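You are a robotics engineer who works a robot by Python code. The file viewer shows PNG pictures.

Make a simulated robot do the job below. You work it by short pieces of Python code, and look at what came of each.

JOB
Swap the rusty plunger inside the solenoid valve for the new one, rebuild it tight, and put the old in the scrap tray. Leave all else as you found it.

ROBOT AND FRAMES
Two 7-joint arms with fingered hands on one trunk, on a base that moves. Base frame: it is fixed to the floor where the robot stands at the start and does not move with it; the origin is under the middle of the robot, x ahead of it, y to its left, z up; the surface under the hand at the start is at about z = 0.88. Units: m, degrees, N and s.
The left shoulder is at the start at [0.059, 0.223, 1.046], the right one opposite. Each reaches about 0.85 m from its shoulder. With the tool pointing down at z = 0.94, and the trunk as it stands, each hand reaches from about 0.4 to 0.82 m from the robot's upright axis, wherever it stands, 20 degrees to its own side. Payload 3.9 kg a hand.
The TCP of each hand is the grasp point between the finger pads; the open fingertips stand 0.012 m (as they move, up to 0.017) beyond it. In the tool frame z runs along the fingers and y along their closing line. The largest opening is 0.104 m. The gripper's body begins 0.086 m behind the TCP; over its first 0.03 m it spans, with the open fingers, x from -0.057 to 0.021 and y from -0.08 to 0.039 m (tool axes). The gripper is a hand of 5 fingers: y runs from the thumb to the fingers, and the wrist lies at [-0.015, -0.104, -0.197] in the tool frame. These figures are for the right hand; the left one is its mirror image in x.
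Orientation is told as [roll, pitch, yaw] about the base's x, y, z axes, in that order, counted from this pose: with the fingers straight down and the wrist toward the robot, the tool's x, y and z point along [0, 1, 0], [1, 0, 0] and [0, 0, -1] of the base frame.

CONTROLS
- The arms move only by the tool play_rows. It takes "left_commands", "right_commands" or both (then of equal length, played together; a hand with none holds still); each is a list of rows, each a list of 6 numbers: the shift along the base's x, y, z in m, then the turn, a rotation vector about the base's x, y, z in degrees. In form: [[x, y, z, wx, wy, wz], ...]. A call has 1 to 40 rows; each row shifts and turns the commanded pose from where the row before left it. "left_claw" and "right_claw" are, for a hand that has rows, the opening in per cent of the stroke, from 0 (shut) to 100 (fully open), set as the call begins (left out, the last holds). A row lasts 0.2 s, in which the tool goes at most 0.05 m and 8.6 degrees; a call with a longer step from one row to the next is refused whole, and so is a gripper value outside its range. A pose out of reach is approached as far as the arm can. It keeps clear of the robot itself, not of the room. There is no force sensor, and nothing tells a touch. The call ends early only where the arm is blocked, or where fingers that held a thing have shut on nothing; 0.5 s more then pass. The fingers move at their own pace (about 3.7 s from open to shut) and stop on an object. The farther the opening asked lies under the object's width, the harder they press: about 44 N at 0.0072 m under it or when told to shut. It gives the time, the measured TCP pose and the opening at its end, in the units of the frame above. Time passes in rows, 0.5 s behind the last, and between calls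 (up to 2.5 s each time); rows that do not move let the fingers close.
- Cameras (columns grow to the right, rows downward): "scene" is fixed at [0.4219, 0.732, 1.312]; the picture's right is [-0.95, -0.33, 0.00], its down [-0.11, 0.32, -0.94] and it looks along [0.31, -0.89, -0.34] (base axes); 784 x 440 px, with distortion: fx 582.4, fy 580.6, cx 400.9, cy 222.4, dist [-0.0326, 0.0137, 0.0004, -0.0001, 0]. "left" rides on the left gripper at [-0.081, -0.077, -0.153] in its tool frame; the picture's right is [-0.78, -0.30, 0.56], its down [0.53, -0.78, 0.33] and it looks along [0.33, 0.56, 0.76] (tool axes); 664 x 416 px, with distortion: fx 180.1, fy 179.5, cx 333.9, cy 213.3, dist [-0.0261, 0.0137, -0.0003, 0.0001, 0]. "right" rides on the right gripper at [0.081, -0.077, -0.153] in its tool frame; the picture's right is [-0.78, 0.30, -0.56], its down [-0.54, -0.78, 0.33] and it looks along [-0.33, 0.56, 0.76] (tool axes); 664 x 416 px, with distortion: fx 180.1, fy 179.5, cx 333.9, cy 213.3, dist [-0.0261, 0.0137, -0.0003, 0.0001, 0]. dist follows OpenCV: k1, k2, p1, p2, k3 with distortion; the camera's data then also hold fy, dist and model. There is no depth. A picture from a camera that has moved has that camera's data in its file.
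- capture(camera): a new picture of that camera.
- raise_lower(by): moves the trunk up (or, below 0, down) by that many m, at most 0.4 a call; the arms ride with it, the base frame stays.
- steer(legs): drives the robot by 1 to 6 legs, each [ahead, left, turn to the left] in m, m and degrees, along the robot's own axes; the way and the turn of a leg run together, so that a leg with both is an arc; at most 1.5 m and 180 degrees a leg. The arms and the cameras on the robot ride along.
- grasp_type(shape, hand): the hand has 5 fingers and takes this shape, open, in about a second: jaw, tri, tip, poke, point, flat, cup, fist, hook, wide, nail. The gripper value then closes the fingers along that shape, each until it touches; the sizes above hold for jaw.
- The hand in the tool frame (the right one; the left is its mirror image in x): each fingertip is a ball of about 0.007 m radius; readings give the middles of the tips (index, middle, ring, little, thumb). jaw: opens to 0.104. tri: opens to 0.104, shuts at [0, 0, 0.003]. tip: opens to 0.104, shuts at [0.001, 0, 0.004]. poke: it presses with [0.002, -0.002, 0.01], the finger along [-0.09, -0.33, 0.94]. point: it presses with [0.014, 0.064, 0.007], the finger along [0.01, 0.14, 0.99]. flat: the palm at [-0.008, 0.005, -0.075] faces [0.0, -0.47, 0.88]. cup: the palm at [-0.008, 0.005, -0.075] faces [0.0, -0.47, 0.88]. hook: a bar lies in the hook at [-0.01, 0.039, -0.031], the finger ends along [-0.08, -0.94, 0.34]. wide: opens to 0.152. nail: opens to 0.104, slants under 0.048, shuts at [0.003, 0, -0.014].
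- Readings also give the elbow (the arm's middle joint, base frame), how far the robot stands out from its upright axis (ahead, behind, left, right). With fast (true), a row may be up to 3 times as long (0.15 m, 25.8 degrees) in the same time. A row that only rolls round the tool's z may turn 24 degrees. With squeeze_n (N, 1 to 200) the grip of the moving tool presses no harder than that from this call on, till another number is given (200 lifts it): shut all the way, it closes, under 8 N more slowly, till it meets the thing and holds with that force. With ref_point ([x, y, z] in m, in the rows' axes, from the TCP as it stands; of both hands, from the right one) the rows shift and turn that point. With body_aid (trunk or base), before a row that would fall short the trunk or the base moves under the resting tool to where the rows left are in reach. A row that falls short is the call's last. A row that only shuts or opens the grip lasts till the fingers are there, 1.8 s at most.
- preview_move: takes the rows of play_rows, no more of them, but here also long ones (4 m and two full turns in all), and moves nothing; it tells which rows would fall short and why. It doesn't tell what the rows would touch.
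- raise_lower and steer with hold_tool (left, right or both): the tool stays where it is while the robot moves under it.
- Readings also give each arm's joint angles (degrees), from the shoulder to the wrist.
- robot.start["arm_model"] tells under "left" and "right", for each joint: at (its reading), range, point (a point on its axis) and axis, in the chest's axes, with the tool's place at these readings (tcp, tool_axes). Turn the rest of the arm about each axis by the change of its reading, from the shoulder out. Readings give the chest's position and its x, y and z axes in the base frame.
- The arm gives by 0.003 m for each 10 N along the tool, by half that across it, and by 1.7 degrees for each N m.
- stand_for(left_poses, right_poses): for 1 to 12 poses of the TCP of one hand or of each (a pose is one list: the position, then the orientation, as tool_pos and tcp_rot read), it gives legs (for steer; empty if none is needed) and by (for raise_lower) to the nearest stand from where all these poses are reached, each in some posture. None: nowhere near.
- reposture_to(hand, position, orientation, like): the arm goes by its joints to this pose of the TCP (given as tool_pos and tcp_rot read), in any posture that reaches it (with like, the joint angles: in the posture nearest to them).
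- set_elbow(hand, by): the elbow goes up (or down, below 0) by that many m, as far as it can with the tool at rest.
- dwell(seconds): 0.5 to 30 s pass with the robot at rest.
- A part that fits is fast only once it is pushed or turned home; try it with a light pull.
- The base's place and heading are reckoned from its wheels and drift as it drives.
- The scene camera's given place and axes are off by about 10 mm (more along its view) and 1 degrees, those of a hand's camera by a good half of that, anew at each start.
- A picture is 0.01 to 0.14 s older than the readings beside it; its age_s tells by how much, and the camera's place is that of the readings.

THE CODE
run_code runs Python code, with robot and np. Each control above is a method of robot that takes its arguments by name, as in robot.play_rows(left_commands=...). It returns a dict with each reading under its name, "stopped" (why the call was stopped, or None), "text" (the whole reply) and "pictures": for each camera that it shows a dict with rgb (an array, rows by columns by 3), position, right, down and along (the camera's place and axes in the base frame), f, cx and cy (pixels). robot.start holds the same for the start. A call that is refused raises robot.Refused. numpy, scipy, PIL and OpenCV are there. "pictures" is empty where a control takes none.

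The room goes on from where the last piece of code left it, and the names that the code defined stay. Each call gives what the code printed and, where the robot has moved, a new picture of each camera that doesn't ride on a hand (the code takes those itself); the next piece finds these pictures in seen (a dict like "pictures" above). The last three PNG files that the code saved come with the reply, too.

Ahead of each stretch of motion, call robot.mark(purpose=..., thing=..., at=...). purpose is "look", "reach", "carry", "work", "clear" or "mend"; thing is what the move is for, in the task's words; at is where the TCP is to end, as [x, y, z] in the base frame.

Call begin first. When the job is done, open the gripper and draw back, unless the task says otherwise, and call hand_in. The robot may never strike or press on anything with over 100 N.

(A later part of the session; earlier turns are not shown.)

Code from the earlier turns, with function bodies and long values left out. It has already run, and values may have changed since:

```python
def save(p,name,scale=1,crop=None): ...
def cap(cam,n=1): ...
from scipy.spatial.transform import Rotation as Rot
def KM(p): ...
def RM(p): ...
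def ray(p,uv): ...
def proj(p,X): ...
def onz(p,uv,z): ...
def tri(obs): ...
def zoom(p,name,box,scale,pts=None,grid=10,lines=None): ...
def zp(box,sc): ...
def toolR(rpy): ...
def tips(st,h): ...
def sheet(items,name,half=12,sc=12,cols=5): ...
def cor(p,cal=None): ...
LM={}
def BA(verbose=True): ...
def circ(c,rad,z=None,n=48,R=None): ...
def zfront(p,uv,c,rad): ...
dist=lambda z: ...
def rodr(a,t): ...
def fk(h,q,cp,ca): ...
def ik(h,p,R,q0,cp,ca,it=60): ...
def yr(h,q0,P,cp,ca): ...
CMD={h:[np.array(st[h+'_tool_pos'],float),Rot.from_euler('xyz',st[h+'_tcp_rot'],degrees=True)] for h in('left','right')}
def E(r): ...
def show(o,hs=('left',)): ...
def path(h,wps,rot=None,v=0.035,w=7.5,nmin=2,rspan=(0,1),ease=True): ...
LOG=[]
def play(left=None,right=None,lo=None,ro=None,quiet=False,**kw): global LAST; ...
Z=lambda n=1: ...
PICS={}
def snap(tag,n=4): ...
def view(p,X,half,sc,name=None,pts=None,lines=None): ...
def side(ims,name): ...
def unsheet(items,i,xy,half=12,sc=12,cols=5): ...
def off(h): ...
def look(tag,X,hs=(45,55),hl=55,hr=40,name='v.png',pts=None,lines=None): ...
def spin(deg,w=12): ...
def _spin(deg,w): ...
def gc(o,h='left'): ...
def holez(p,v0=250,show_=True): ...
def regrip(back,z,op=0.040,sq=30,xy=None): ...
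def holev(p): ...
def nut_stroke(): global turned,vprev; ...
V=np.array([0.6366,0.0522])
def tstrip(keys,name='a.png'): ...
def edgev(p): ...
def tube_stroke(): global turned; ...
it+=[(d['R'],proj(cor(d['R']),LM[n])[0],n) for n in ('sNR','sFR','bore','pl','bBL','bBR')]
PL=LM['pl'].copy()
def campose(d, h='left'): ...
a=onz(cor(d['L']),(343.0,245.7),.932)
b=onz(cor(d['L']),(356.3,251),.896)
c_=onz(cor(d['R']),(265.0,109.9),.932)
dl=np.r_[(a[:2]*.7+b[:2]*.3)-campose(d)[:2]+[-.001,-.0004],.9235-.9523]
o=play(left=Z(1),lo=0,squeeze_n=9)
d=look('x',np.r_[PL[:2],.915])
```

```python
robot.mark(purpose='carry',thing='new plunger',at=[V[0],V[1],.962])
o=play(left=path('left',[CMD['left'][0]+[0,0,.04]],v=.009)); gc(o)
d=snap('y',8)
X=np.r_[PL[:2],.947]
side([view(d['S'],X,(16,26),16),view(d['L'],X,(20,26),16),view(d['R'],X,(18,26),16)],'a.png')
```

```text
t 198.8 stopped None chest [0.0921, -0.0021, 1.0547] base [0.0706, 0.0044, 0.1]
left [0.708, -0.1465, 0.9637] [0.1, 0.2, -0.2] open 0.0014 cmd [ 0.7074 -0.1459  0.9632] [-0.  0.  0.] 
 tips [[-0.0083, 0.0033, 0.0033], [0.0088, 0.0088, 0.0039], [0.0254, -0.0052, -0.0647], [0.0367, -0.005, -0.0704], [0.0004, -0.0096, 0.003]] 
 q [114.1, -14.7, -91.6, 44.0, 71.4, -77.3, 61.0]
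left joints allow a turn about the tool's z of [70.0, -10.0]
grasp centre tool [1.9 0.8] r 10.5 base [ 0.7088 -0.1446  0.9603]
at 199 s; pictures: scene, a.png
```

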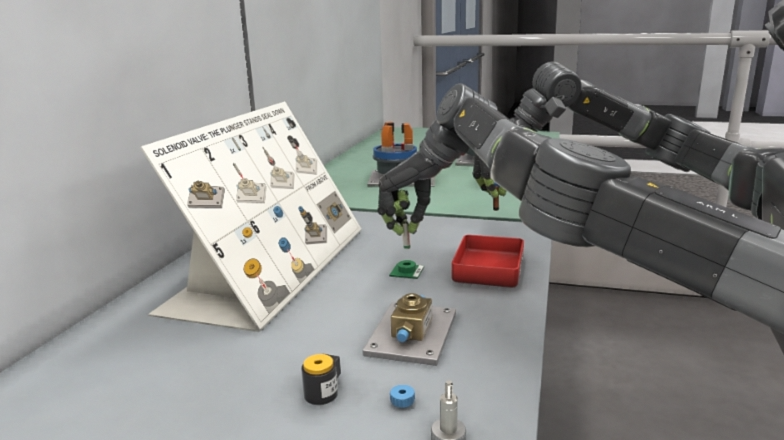

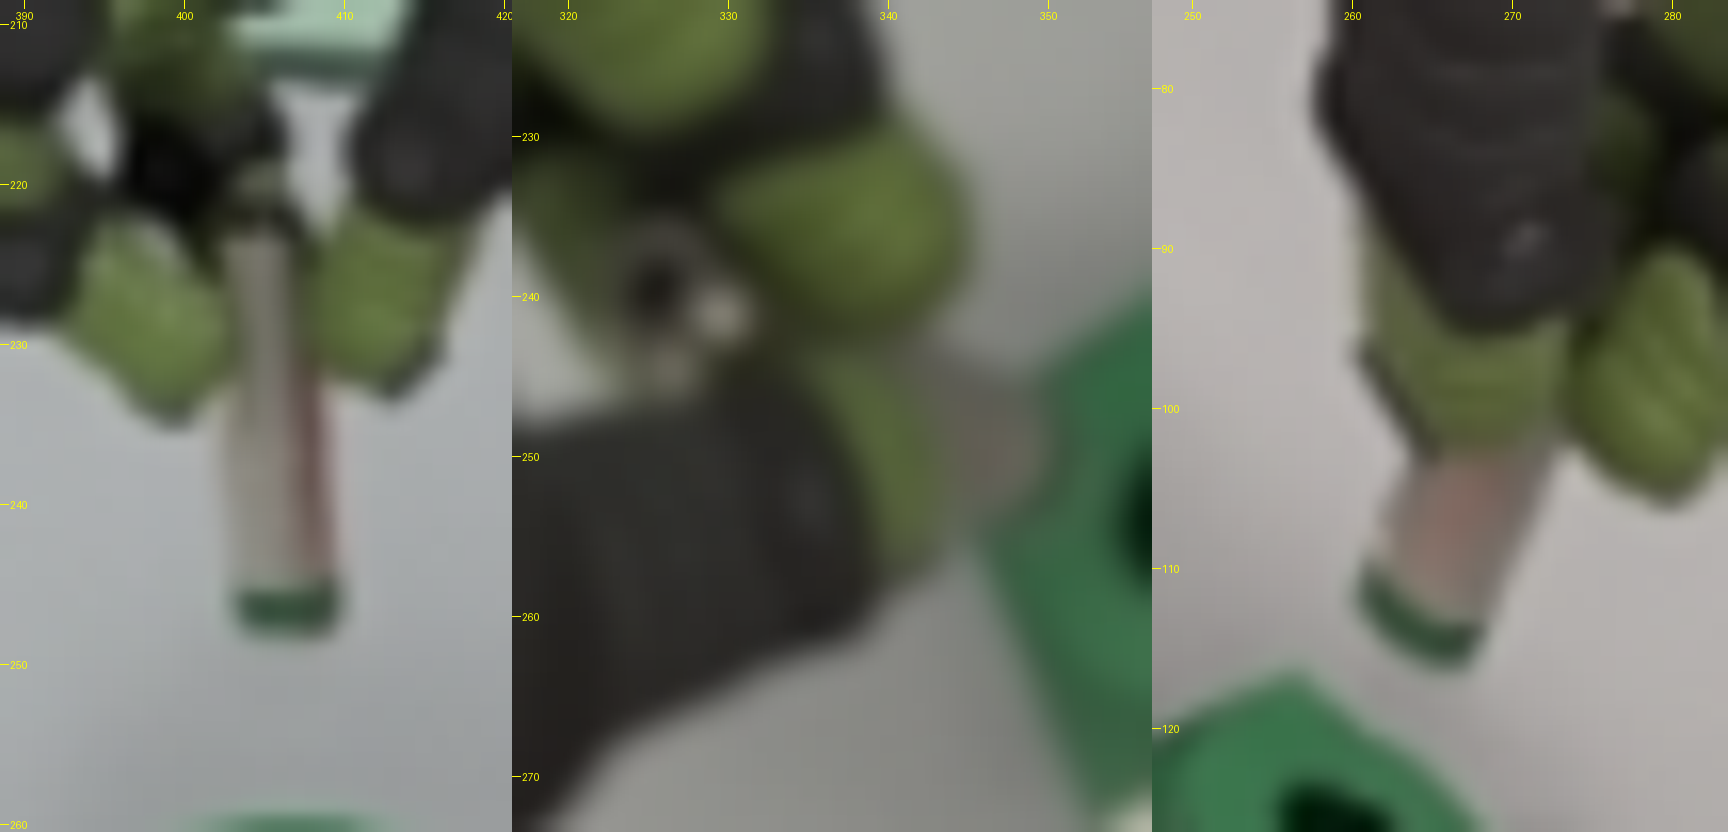

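```python
top,e1=tri([(cor(d['L']),(325.8,239.5)),(cor(d['S']),(404.7,222.2))])
bot,e2=tri([(cor(d['L']),(347.4,249.8)),(cor(d['S']),(406.5,247.2))])
bot2,e3=tri([(cor(d['R']),(264.3,113.3)),(cor(d['S']),(406.5,247.2))])
print(top,e1,bot,e2,bot2,e3,np.linalg.norm(top-bot),campose(d))
def rod(top,bot,r=.0055):
    a=(top-bot)/np.linalg.norm(top-bot); R=Rot.align_vectors([a],[[0,0,1]])[0].as_matrix()
    return [circ(top,r,R=R),circ(bot,r*.9,R=R),circ(bot+a*.004,r,R=R),circ(bot+a*.015,r,R=R)]
side([view(d[c],X,(18,26),16,lines=rod(top,bot)) for c in 'SLR'],'a.png')
```

```text
[ 0.71172534 -0.14569321  0.9713643 ] [0.001, 0.001] [ 0.70927518 -0.14513316  0.92583395] [0.001, 0.001] [ 0.70882203 -0.14558749  0.92557367] [0.0004, 0.0004] 0.045599665116741385 [ 0.70924916 -0.1468005   0.96317376]
at 199 s; pictures: a.png
```

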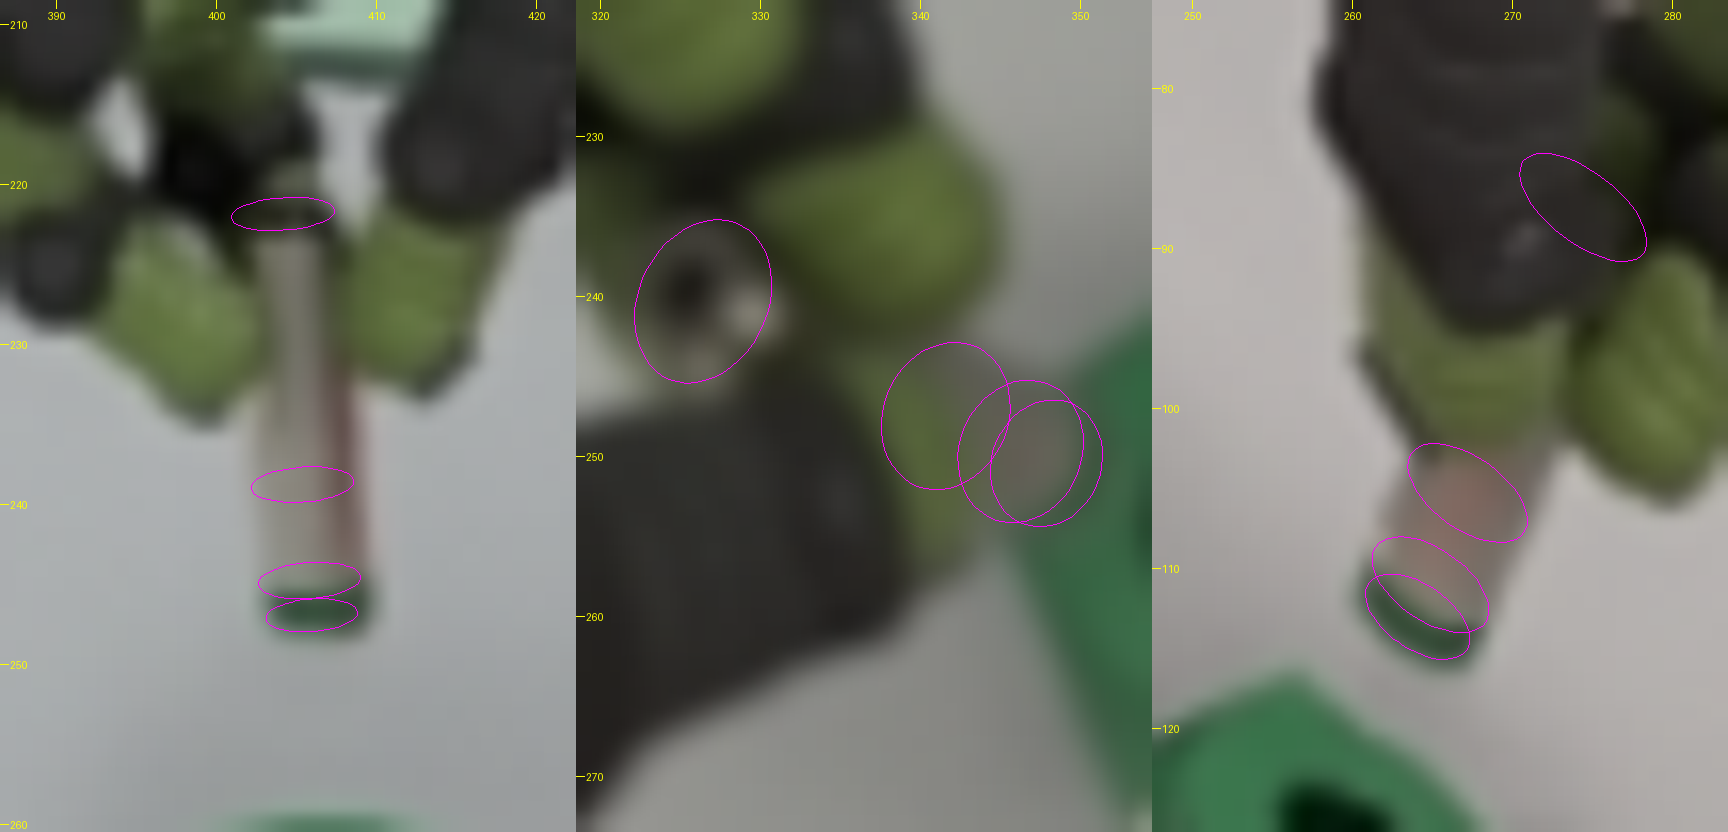

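```python
c=CMD['left'][0].copy(); tg=c+[-.074,.1977,.0188]
o=play(left=path('left',[c+[-.008,.02,.03],tg+[.002,-.006,.02],tg],[-.4,-3,0],v=.028)); gc(o)
d=snap('z',8)
X=np.r_[V,.96]
def two(d,X,name='a.png',lines=None,hs=(22,32),hl=(30,32),sc=14): side([view(d['S'],X,hs,sc,lines=lines),view(d['L'],X,hl,sc,lines=lines)],name)
two(d,X); print(campose(d))
```

```text
t 201.7 stopped None chest [0.092, -0.0013, 1.0542] base [0.0706, 0.0044, 0.1]
left [0.634, 0.0511, 0.9824] [0.0, -2.7, 0.0] open 0.0015 cmd [0.6334 0.0518 0.982 ] [-0.4 -3.  -0. ] 
 tips [[-0.0083, 0.0033, 0.0033], [0.0088, 0.0088, 0.0039], [0.0254, -0.0052, -0.0647], [0.0367, -0.005, -0.0704], [0.0, -0.0107, 0.0031]] 
 q [118.2, 26.8, -90.1, 99.8, 69.3, -83.5, 74.3]
left joints allow a turn about the tool's z of [140.0, -120.0]
grasp centre tool [2.2 0.1] r 11.0 base [0.6342 0.0533 0.979 ]
[0.63522181 0.0521     0.98299705]
at 202 s; pictures: scene, a.png
```

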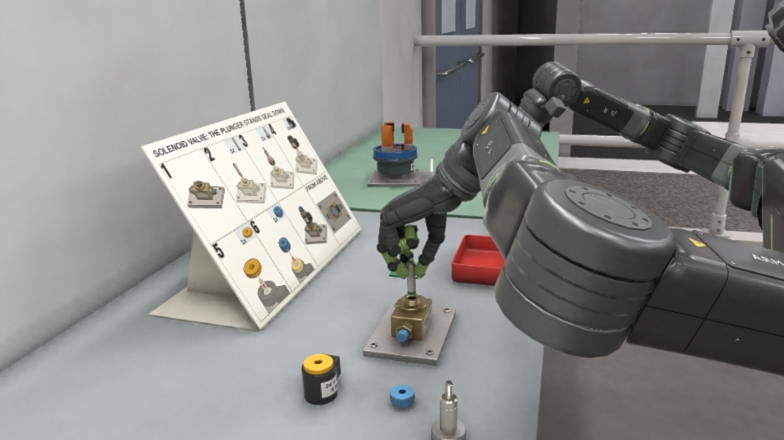

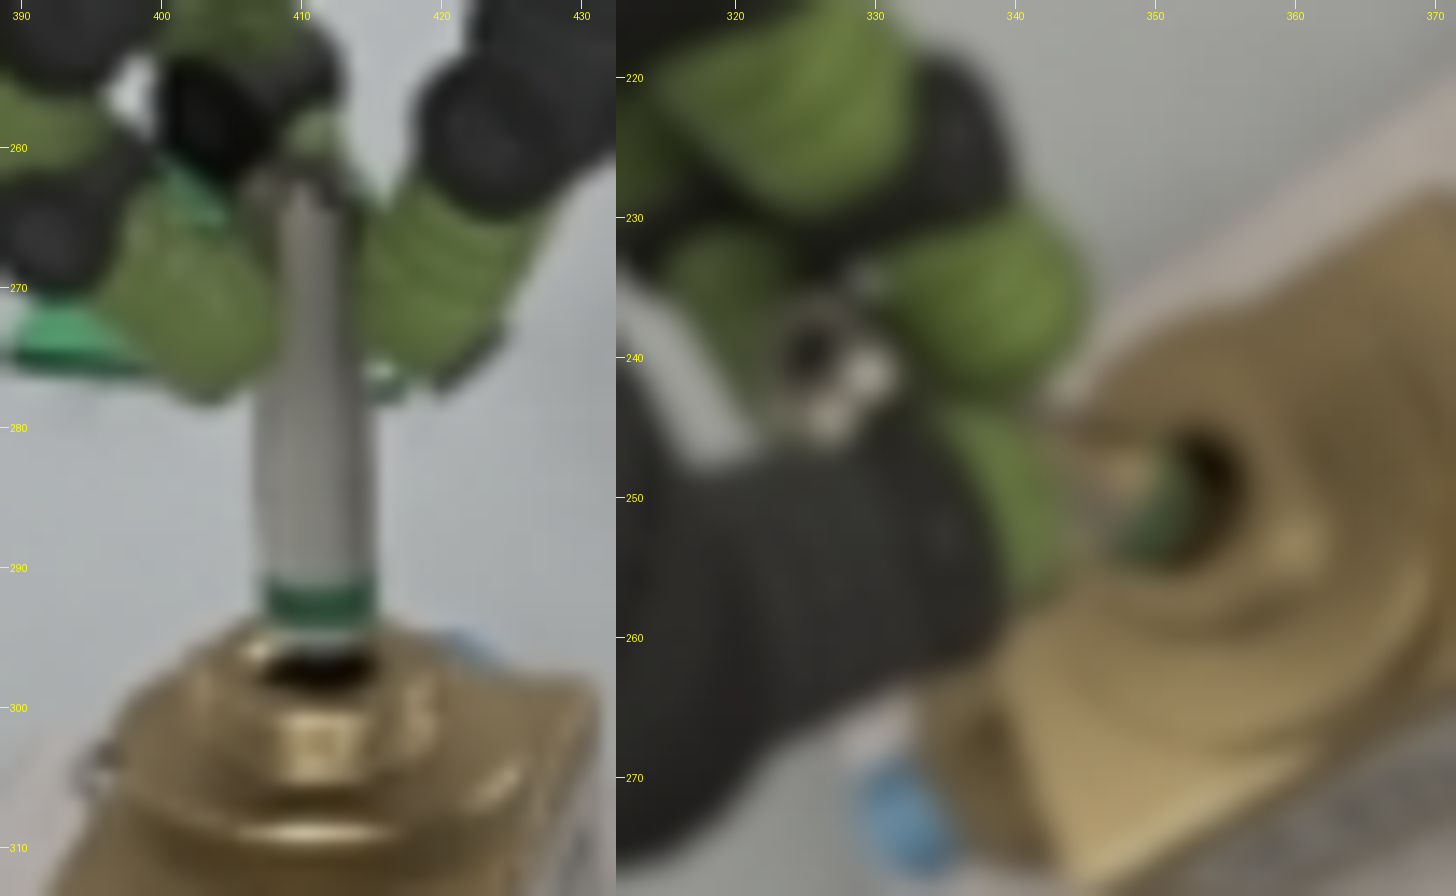

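```python
Lc=cor(d['L']);Sc=cor(d['S'])
print(onz(Lc,(348.9,250.7),.944),onz(Lc,(351.8,250.3),.938),onz(Lc,(325.9,240),.990))
print(zfront(Sc,(411.2,293),V,0))
it=[(d['L'],proj(Lc,LM[n])[0],n) for n in ('sNL','sNR','sFR','bore','cNR')]
sheet(it,'b.png')
b=onz(Lc,(348.9,250.7),.944);t_=onz(Lc,(325.9,240),.990)
view(d['L'],X,(30,22),18,'a.png',lines=rod(t_,b)+[circ(onz(Lc,(351.8,250.3),.938),r_) for r_ in(.0065,.0115)])
```

```text
[0.63665652 0.05225923 0.944     ] [0.63803839 0.05086825 0.938     ] [0.63841964 0.05354312 0.99      ]
0.9439567116313083
at 202 s; pictures: b.png, a.png
```

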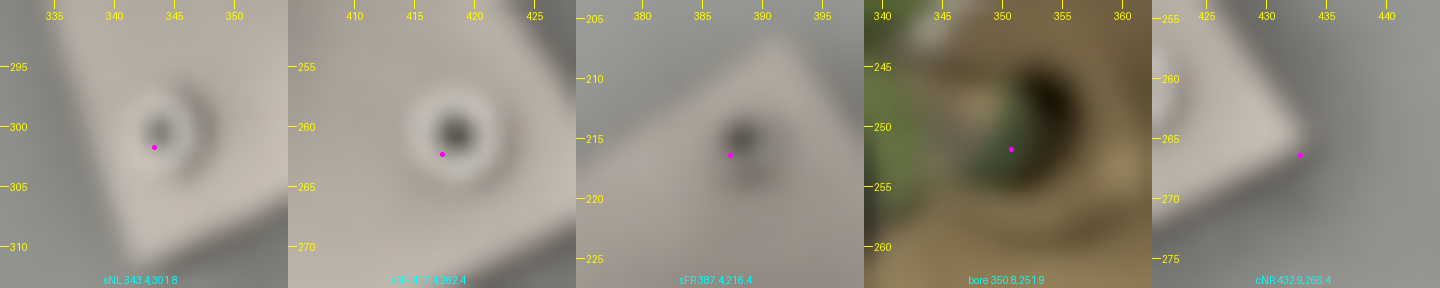

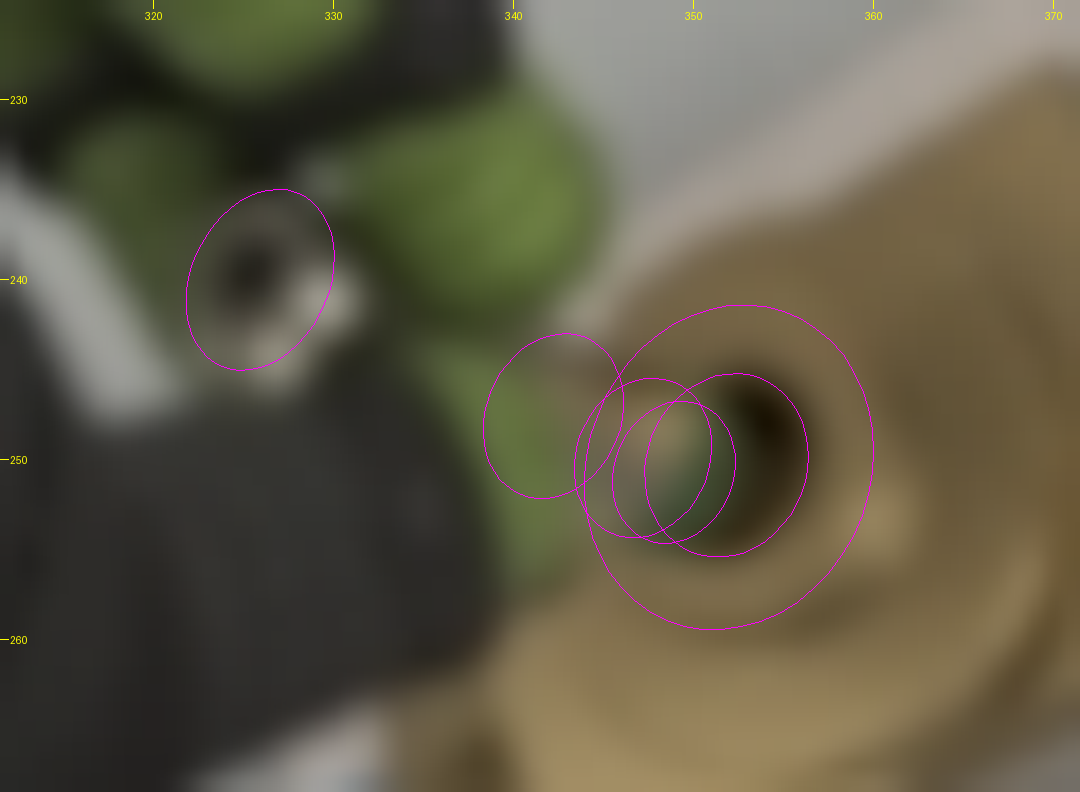

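```python
o=play(left=[[.0006,-.0013,-.002,0,0,0],[0,0,-.002,0,0,0],[0,0,-.002,0,0,0],[0,0,-.002,0,0,0],[0,0,-.002,0,0,0]]); gc(o)
d=snap('z2',6); two(d,X); print(campose(d))
```

```text
t 203.0 stopped None chest [0.0922, -0.0014, 1.0542] base [0.0706, 0.0044, 0.1]
left [0.6345, 0.0507, 0.9711] [0.0, -2.7, 0.0] open 0.0014 cmd [0.634  0.0505 0.972 ] [-0.4 -3.  -0. ] 
 tips [[-0.0083, 0.0033, 0.0033], [0.0088, 0.0088, 0.0039], [0.0254, -0.0052, -0.0647], [0.0367, -0.005, -0.0704], [-0.0007, -0.01, 0.0032]] 
 q [117.1, 26.9, -90.6, 100.5, 68.1, -83.1, 75.1]
left joints allow a turn about the tool's z of [150.0, -120.0]
grasp centre tool [2.1 0.4] r 10.8 base [0.6351 0.0528 0.9677]
[0.63482181 0.0521     0.97169705]
at 203 s; pictures: scene, a.png
```

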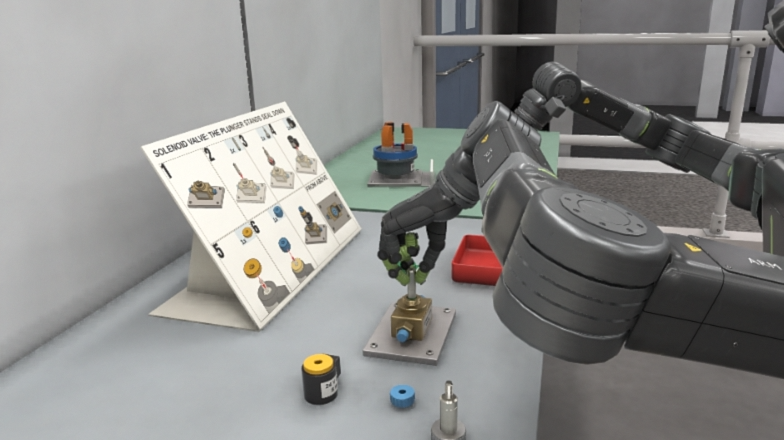

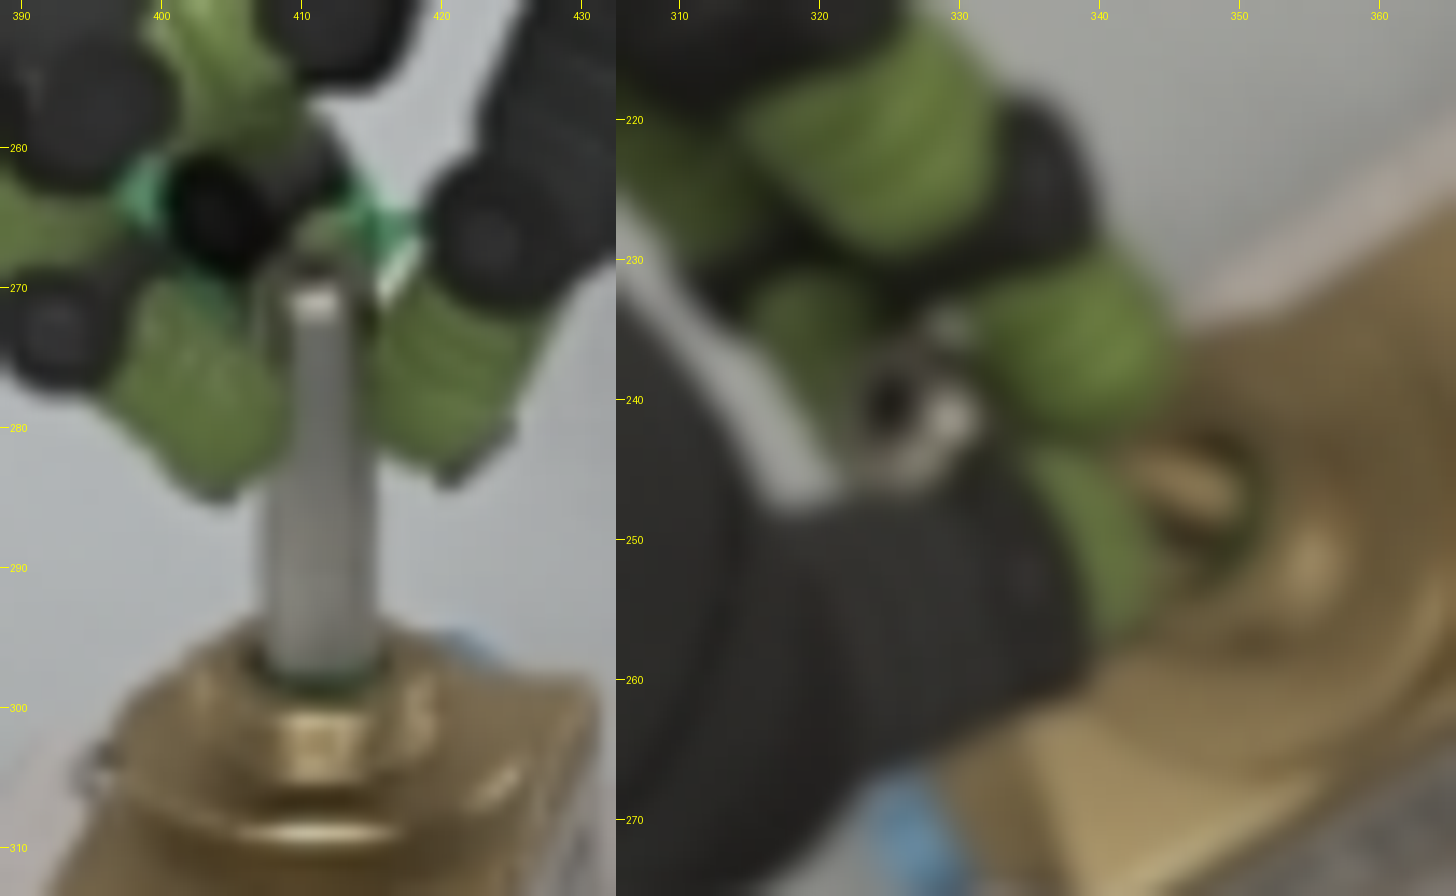

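```python
o=play(left=[[.0002,-.0003,-.003,0,0,0],[0,0,-.003,0,0,0],[0,0,-.0025,0,0,0],[0,0,-.0015,0,0,0]]); gc(o)
d=snap('z3',6); two(d,X,lines=[circ(V,.0055,.971)]); print(campose(d))
```

```text
t 204.1 stopped None chest [0.0921, -0.0014, 1.0542] base [0.0706, 0.0044, 0.1]
left [0.6339, 0.0503, 0.9621] [0.0, -2.7, 0.0] open 0.0014 cmd [0.6342 0.0502 0.962 ] [-0.4 -3.  -0. ] 
 tips [[-0.0083, 0.0033, 0.0033], [0.0088, 0.0088, 0.0039], [0.0254, -0.0052, -0.0647], [0.0367, -0.005, -0.0704], [-0.0007, -0.01, 0.0032]] 
 q [116.1, 26.9, -91.1, 101.0, 67.0, -82.6, 75.9]
left joints allow a turn about the tool's z of [150.0, -120.0]
grasp centre tool [2.1 0.4] r 10.8 base [0.6345 0.0524 0.9587]
[0.63492181 0.051      0.96119705]
at 204 s; pictures: scene, a.png
```

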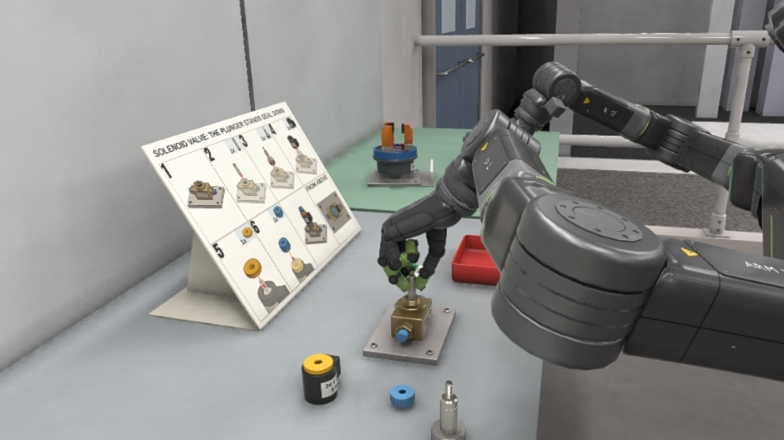

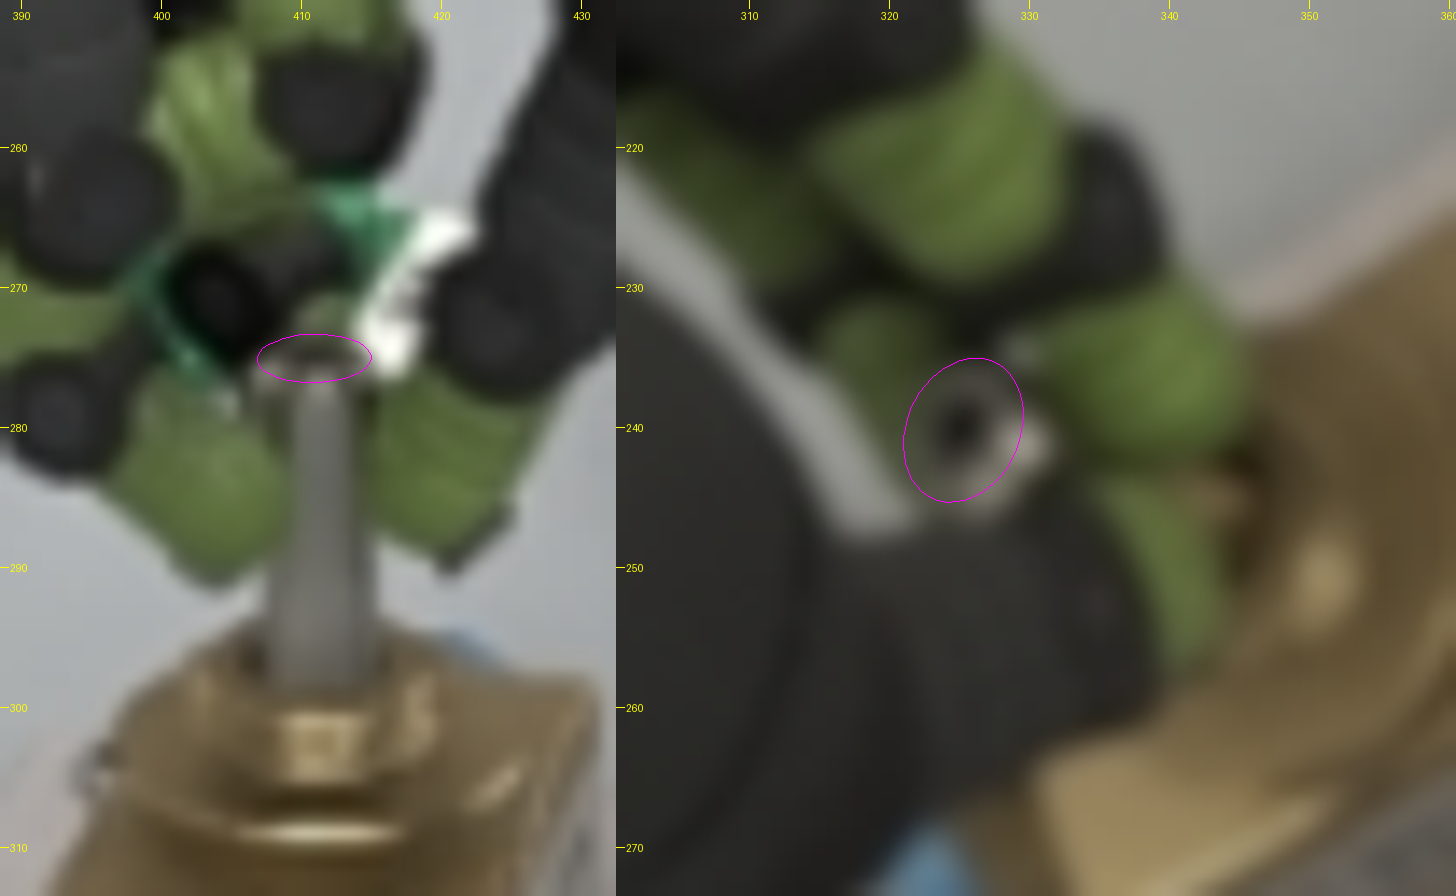

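```python
PT2=LM['studP'][:2]+[.0005,-.0005]
robot.mark(purpose='clear',thing='new plunger',at=[V[0],V[1],1.0])
o=play(left=Z(1),lo=.024,quiet=True)
c=CMD['left'][0].copy()
rows=path('left',[c+[0,0,.05],np.r_[PT2,1.0],np.r_[PT2,.925]],[0,0,0],v=.032)
print(robot.preview_move(left_commands=rows.tolist()+[[0,0,-.03,0,0,0]])['text'][:100])
robot.mark(purpose='reach',thing='plunger tube of the solenoid valve',at=[PT2[0],PT2[1],.894])
o=play(left=rows,lo=.048)
d=snap('A',6); two(d,np.r_[V,.95],'b.png',lines=[circ(V,.0055,.971)],sc=10); print(campose(d))
tubeL=lambda c,z0:[circ(c,.018,z0),circ(c,.018,z0+.016),circ(c,.0085,z0+.016),circ(c,.0085,z0+.055),circ(c,.003,z0+.0728)]
two(d,np.r_[PT2,.915],lines=tubeL(LM['studP'],.881),hl=(35,32))
```

```text
every row is in reach
left fingertips at the last pose, as now bent (base frame): [[0.555, 0.239, 0.
t 209.5 stopped None chest [0.0914, -0.0002, 1.0535] base [0.0706, 0.0044, 0.1]
left [0.5365, 0.2476, 0.9262] [0.2, 0.4, -0.2] open 0.0479 cmd [0.5355 0.2478 0.925 ] [-0.  0.  0.] 
 tips [[-0.0089, 0.0307, 0.0042], [0.0083, 0.0311, 0.0037], [0.0258, -0.0067, -0.056], [0.0375, -0.0092, -0.0616], [-0.0003, -0.0321, 0.0034]] 
 q [114.1, 67.0, -89.7, 127.7, 70.3, -79.4, 62.3]
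left joints allow a turn about the tool's z of [220.0, -130.0]
[0.53791611 0.24816803 0.92634984]
at 209 s; pictures: scene, b.png, a.png
```

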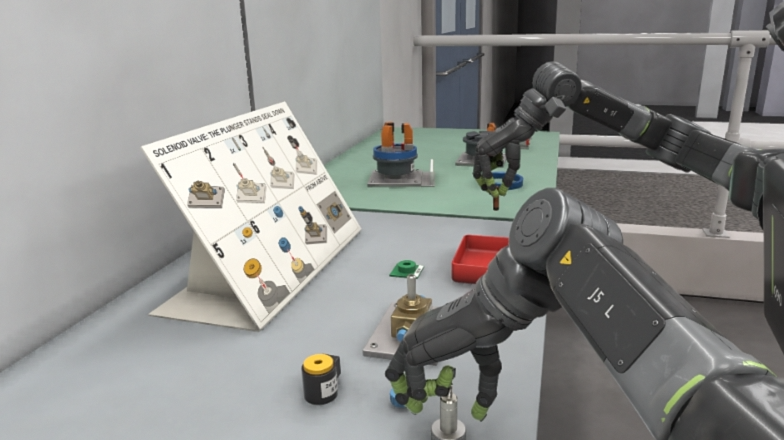

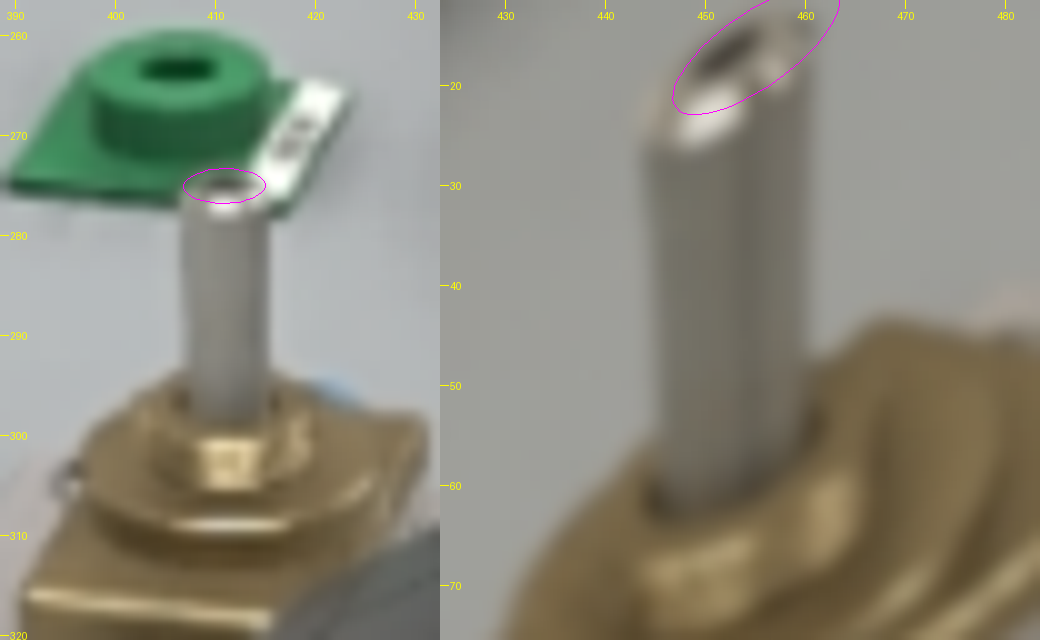

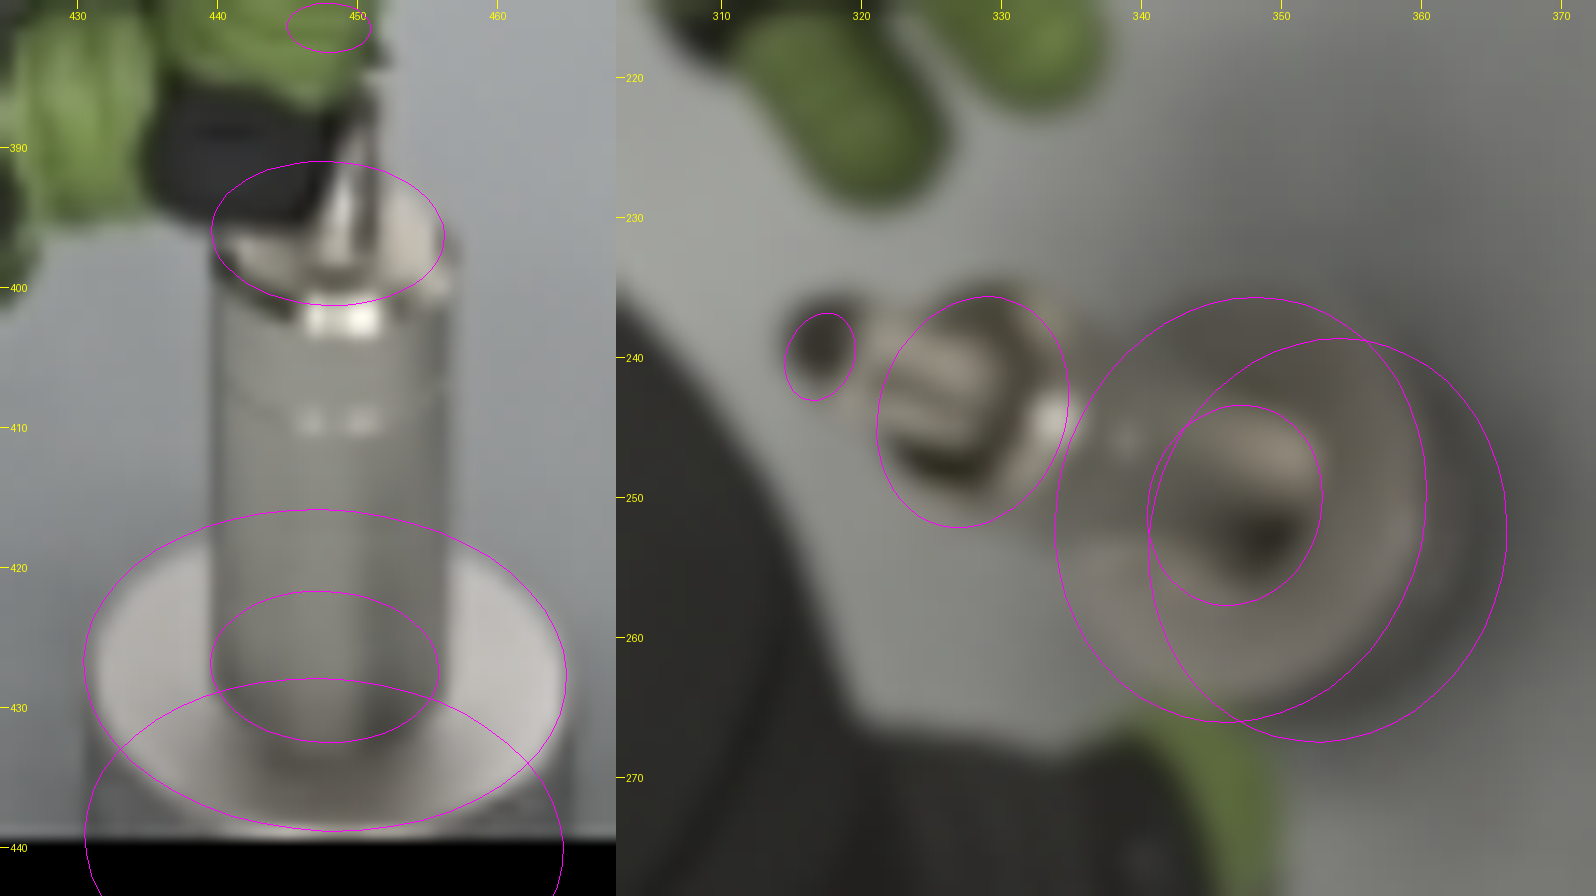

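```python
o=play(left=path('left',[CMD['left'][0]+[-.0015,0,-.0315]],v=.012),quiet=True); print(o['left_tool_pos'])
o=play(left=Z(1),lo=0,squeeze_n=15); gc(o)
d=snap('B',4); two(d,np.r_[PT2,.915],'b.png',lines=tubeL(LM['studP'],.881),hl=(38,32),sc=10); print(campose(d))
robot.mark(purpose='carry',thing='plunger tube of the solenoid valve',at=[V[0],V[1],.946])
c=CMD['left'][0].copy(); VT=c[:2]+(V-LM['studP'][:2]); print(VT)
o=play(left=path('left',[c+[0,0,.04],[.60,.13,1.0],np.r_[VT,1.01],np.r_[VT,.991]],20,v=.028)); gc(o)
d=snap('C',6); two(d,np.r_[V,.99],hs=(25,36),hl=(42,34),sc=12); print(campose(d))
```

```text
[0.5343, 0.2466, 0.8941]
t 212.5 stopped None chest [0.0914, -0.0001, 1.0535] base [0.0706, 0.0044, 0.1]
left [0.5342, 0.2466, 0.8939] [0.1, 0.4, -0.2] open 0.0285 cmd [0.534  0.2478 0.8935] [-0.  0.  0.] 
 tips [[-0.009, 0.0207, 0.0037], [0.0087, 0.0198, 0.0033], [0.0244, -0.0078, -0.0619], [0.0362, -0.0081, -0.0668], [0.0, -0.0226, 0.0035]] 
 q [109.8, 67.9, -91.5, 129.5, 65.0, -76.6, 64.6]
left joints allow a turn about the tool's z of [220.0, -130.0]
grasp centre tool [-1.2 -0.3] r 22.4 base [0.5339 0.2454 0.8904]
[0.53461419 0.24720137 0.89440777]
[0.6356 0.0517]
t 215.5 stopped None chest [0.0933, -0.0014, 1.0553] base [0.0706, 0.0044, 0.2]
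left [0.6374, 0.0506, 0.9905] [0.4, 0.4, 19.7] open 0.0286 cmd [0.6356 0.0517 0.991 ] [ 0.  0. 20.] 
 tips [[-0.009, 0.0207, 0.0037], [0.0087, 0.0198, 0.0033], [0.0245, -0.0045, -0.0649], [0.0368, -0.0061, -0.0703], [0.0, -0.0226, 0.0035]] 
 q [119.5, 19.5, -90.5, 91.7, 71.8, -96.2, 88.9]
left joints allow a turn about the tool's z of [160.0, -90.0]
grasp centre tool [-1.2 -0.3] r 22.4 base [0.6375 0.0494 0.987 ]
[0.63742548 0.05115985 0.99013537]
at 216 s; pictures: scene, b.png, a.png
```

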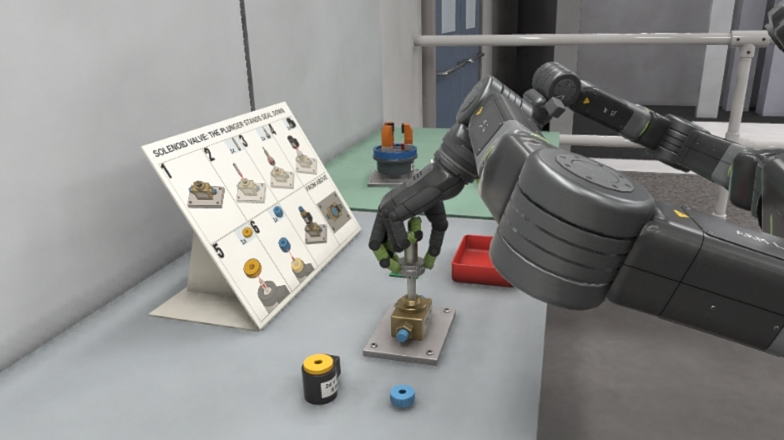

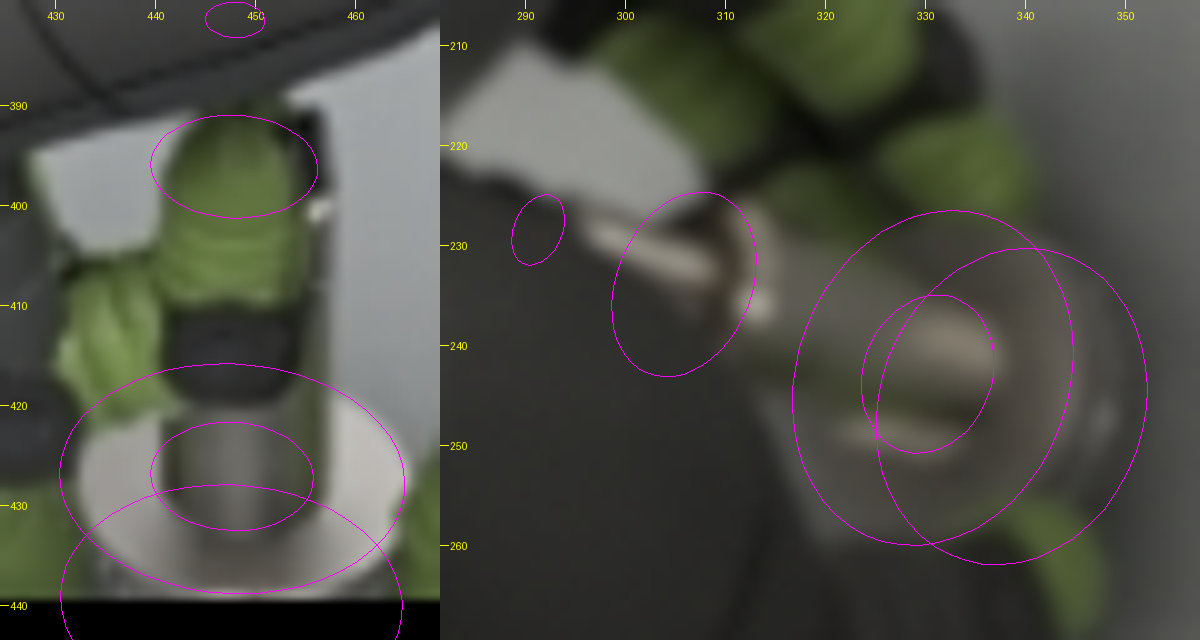

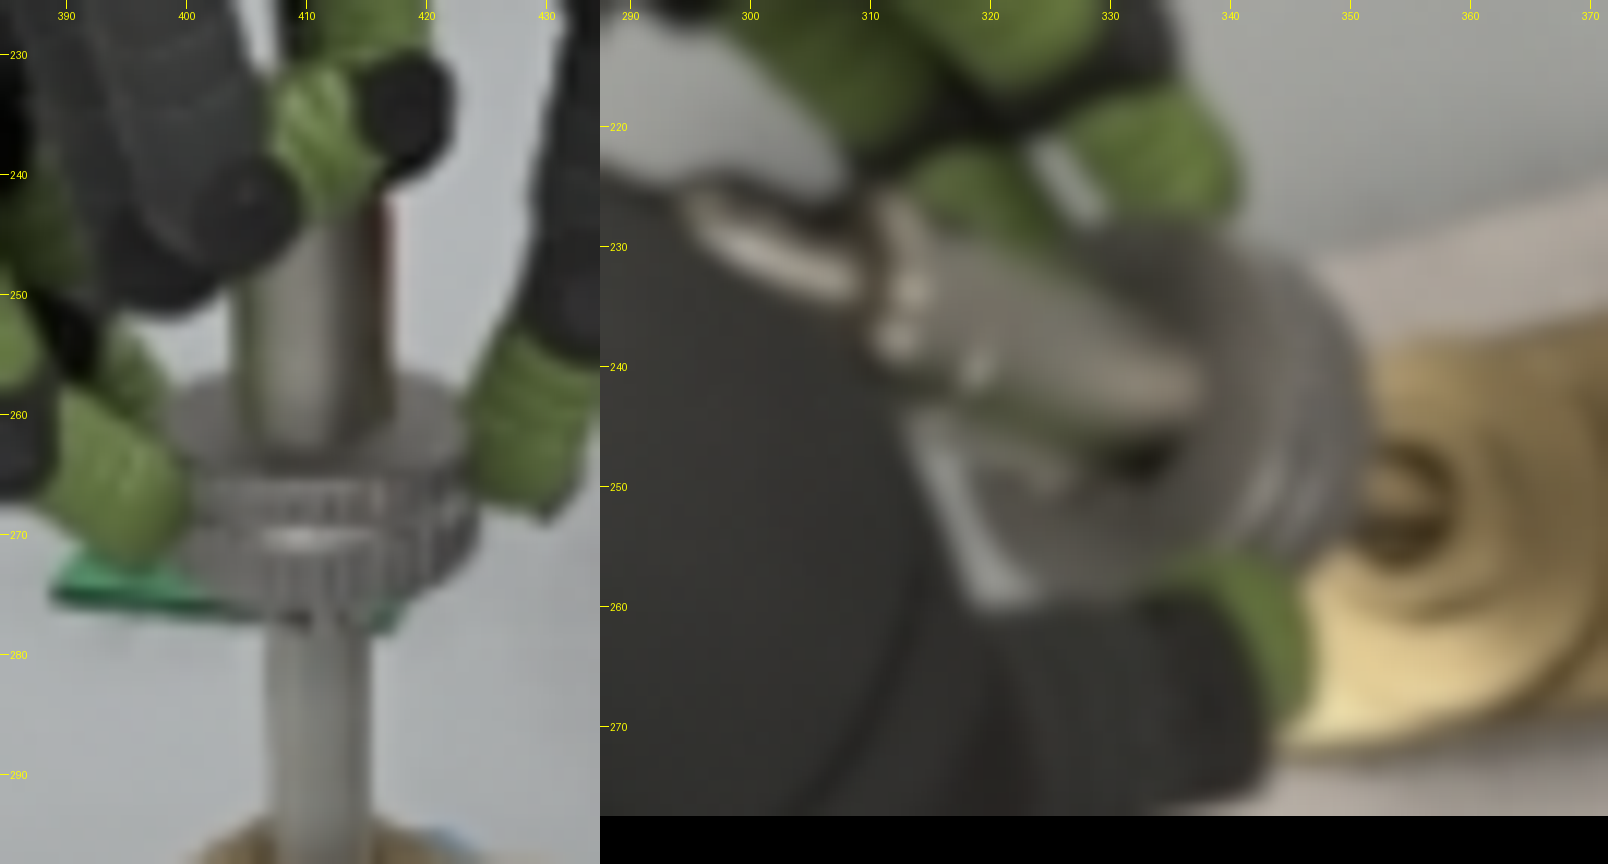

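```python
from scipy.ndimage import gaussian_filter
def darkspot(p,uv,rad=3):
    g=p['rgb'].astype(float).mean(2); g=gaussian_filter(g,1.2)-gaussian_filter(g,3)
    u,v=int(round(uv[0])),int(round(uv[1]))
    if not(6<u<g.shape[1]-7 and 6<v<g.shape[0]-7): return None
    sub=g[v-rad:v+rad+1,u-rad:u+rad+1]; i,j=np.unravel_index(np.argmin(sub),sub.shape)
    if i in(0,2*rad) or j in(0,2*rad) or sub[i,j]>-7: return None
    i+=v-rad;j+=u-rad; pk=lambda a,b,c:.5*(a-c)/(a-2*b+c)
    return (j+pk(*g[i,j-1:j+2]),i+pk(*g[i-1:i+2,j]))
def rereg(d,names=('sNL','sNR','sFL','sFR'),extra=()):
    p=d['L']; q=cor(p); sh=[]
    for n in names:
        uv=darkspot(p,proj(q,LM[n])[0])
        if uv: sh.append((LM[n]-onz(q,uv,LM[n][2]))); print(n,np.round(uv,1),(sh[-1]*1000).round(1))
    for n,uv in extra: sh.append((LM[n]-onz(q,uv,LM[n][2]))); print(n,(sh[-1]*1000).round(1))
    s_=np.median(sh,0); e=dict(d); e['L']=dict(p); e['L']['position']=np.array(p['position'])+s_; print('shift',(s_*1000).round(1),'tcp',campose(e).round(4)); return e
e=rereg(d,extra=[('bore',(354.3,251.8))])
two(e,np.r_[V,.99],hs=(25,36),hl=(42,34),sc=12,lines=tubeL(V,.9775)+[circ(V,.0115,.938),circ(V,.02,.93)])
e2=rereg(PICS['m']); two(e2,np.r_[V,.95],'b.png',hs=(25,36),hl=(42,34),sc=12,lines=tubeL(V,.9305))
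```

```text
sNR [415.1 279.4] [-0.6  1.8  0. ]
sFR [402.1 223.5] [0.1 1.9 0. ]
bore [-0.7  2.2  0. ]
shift [-0.6  1.9  0. ] tcp [0.6368 0.0531 0.9901]
sNL [398.8 291.3] [1.7 0.1 0. ]
sFL [338.4 306.9] [1.8 0.2 0. ]
shift [1.8 0.1 0. ] tcp [0.6381 0.0521 0.9427]
at 216 s; pictures: a.png, b.png
```

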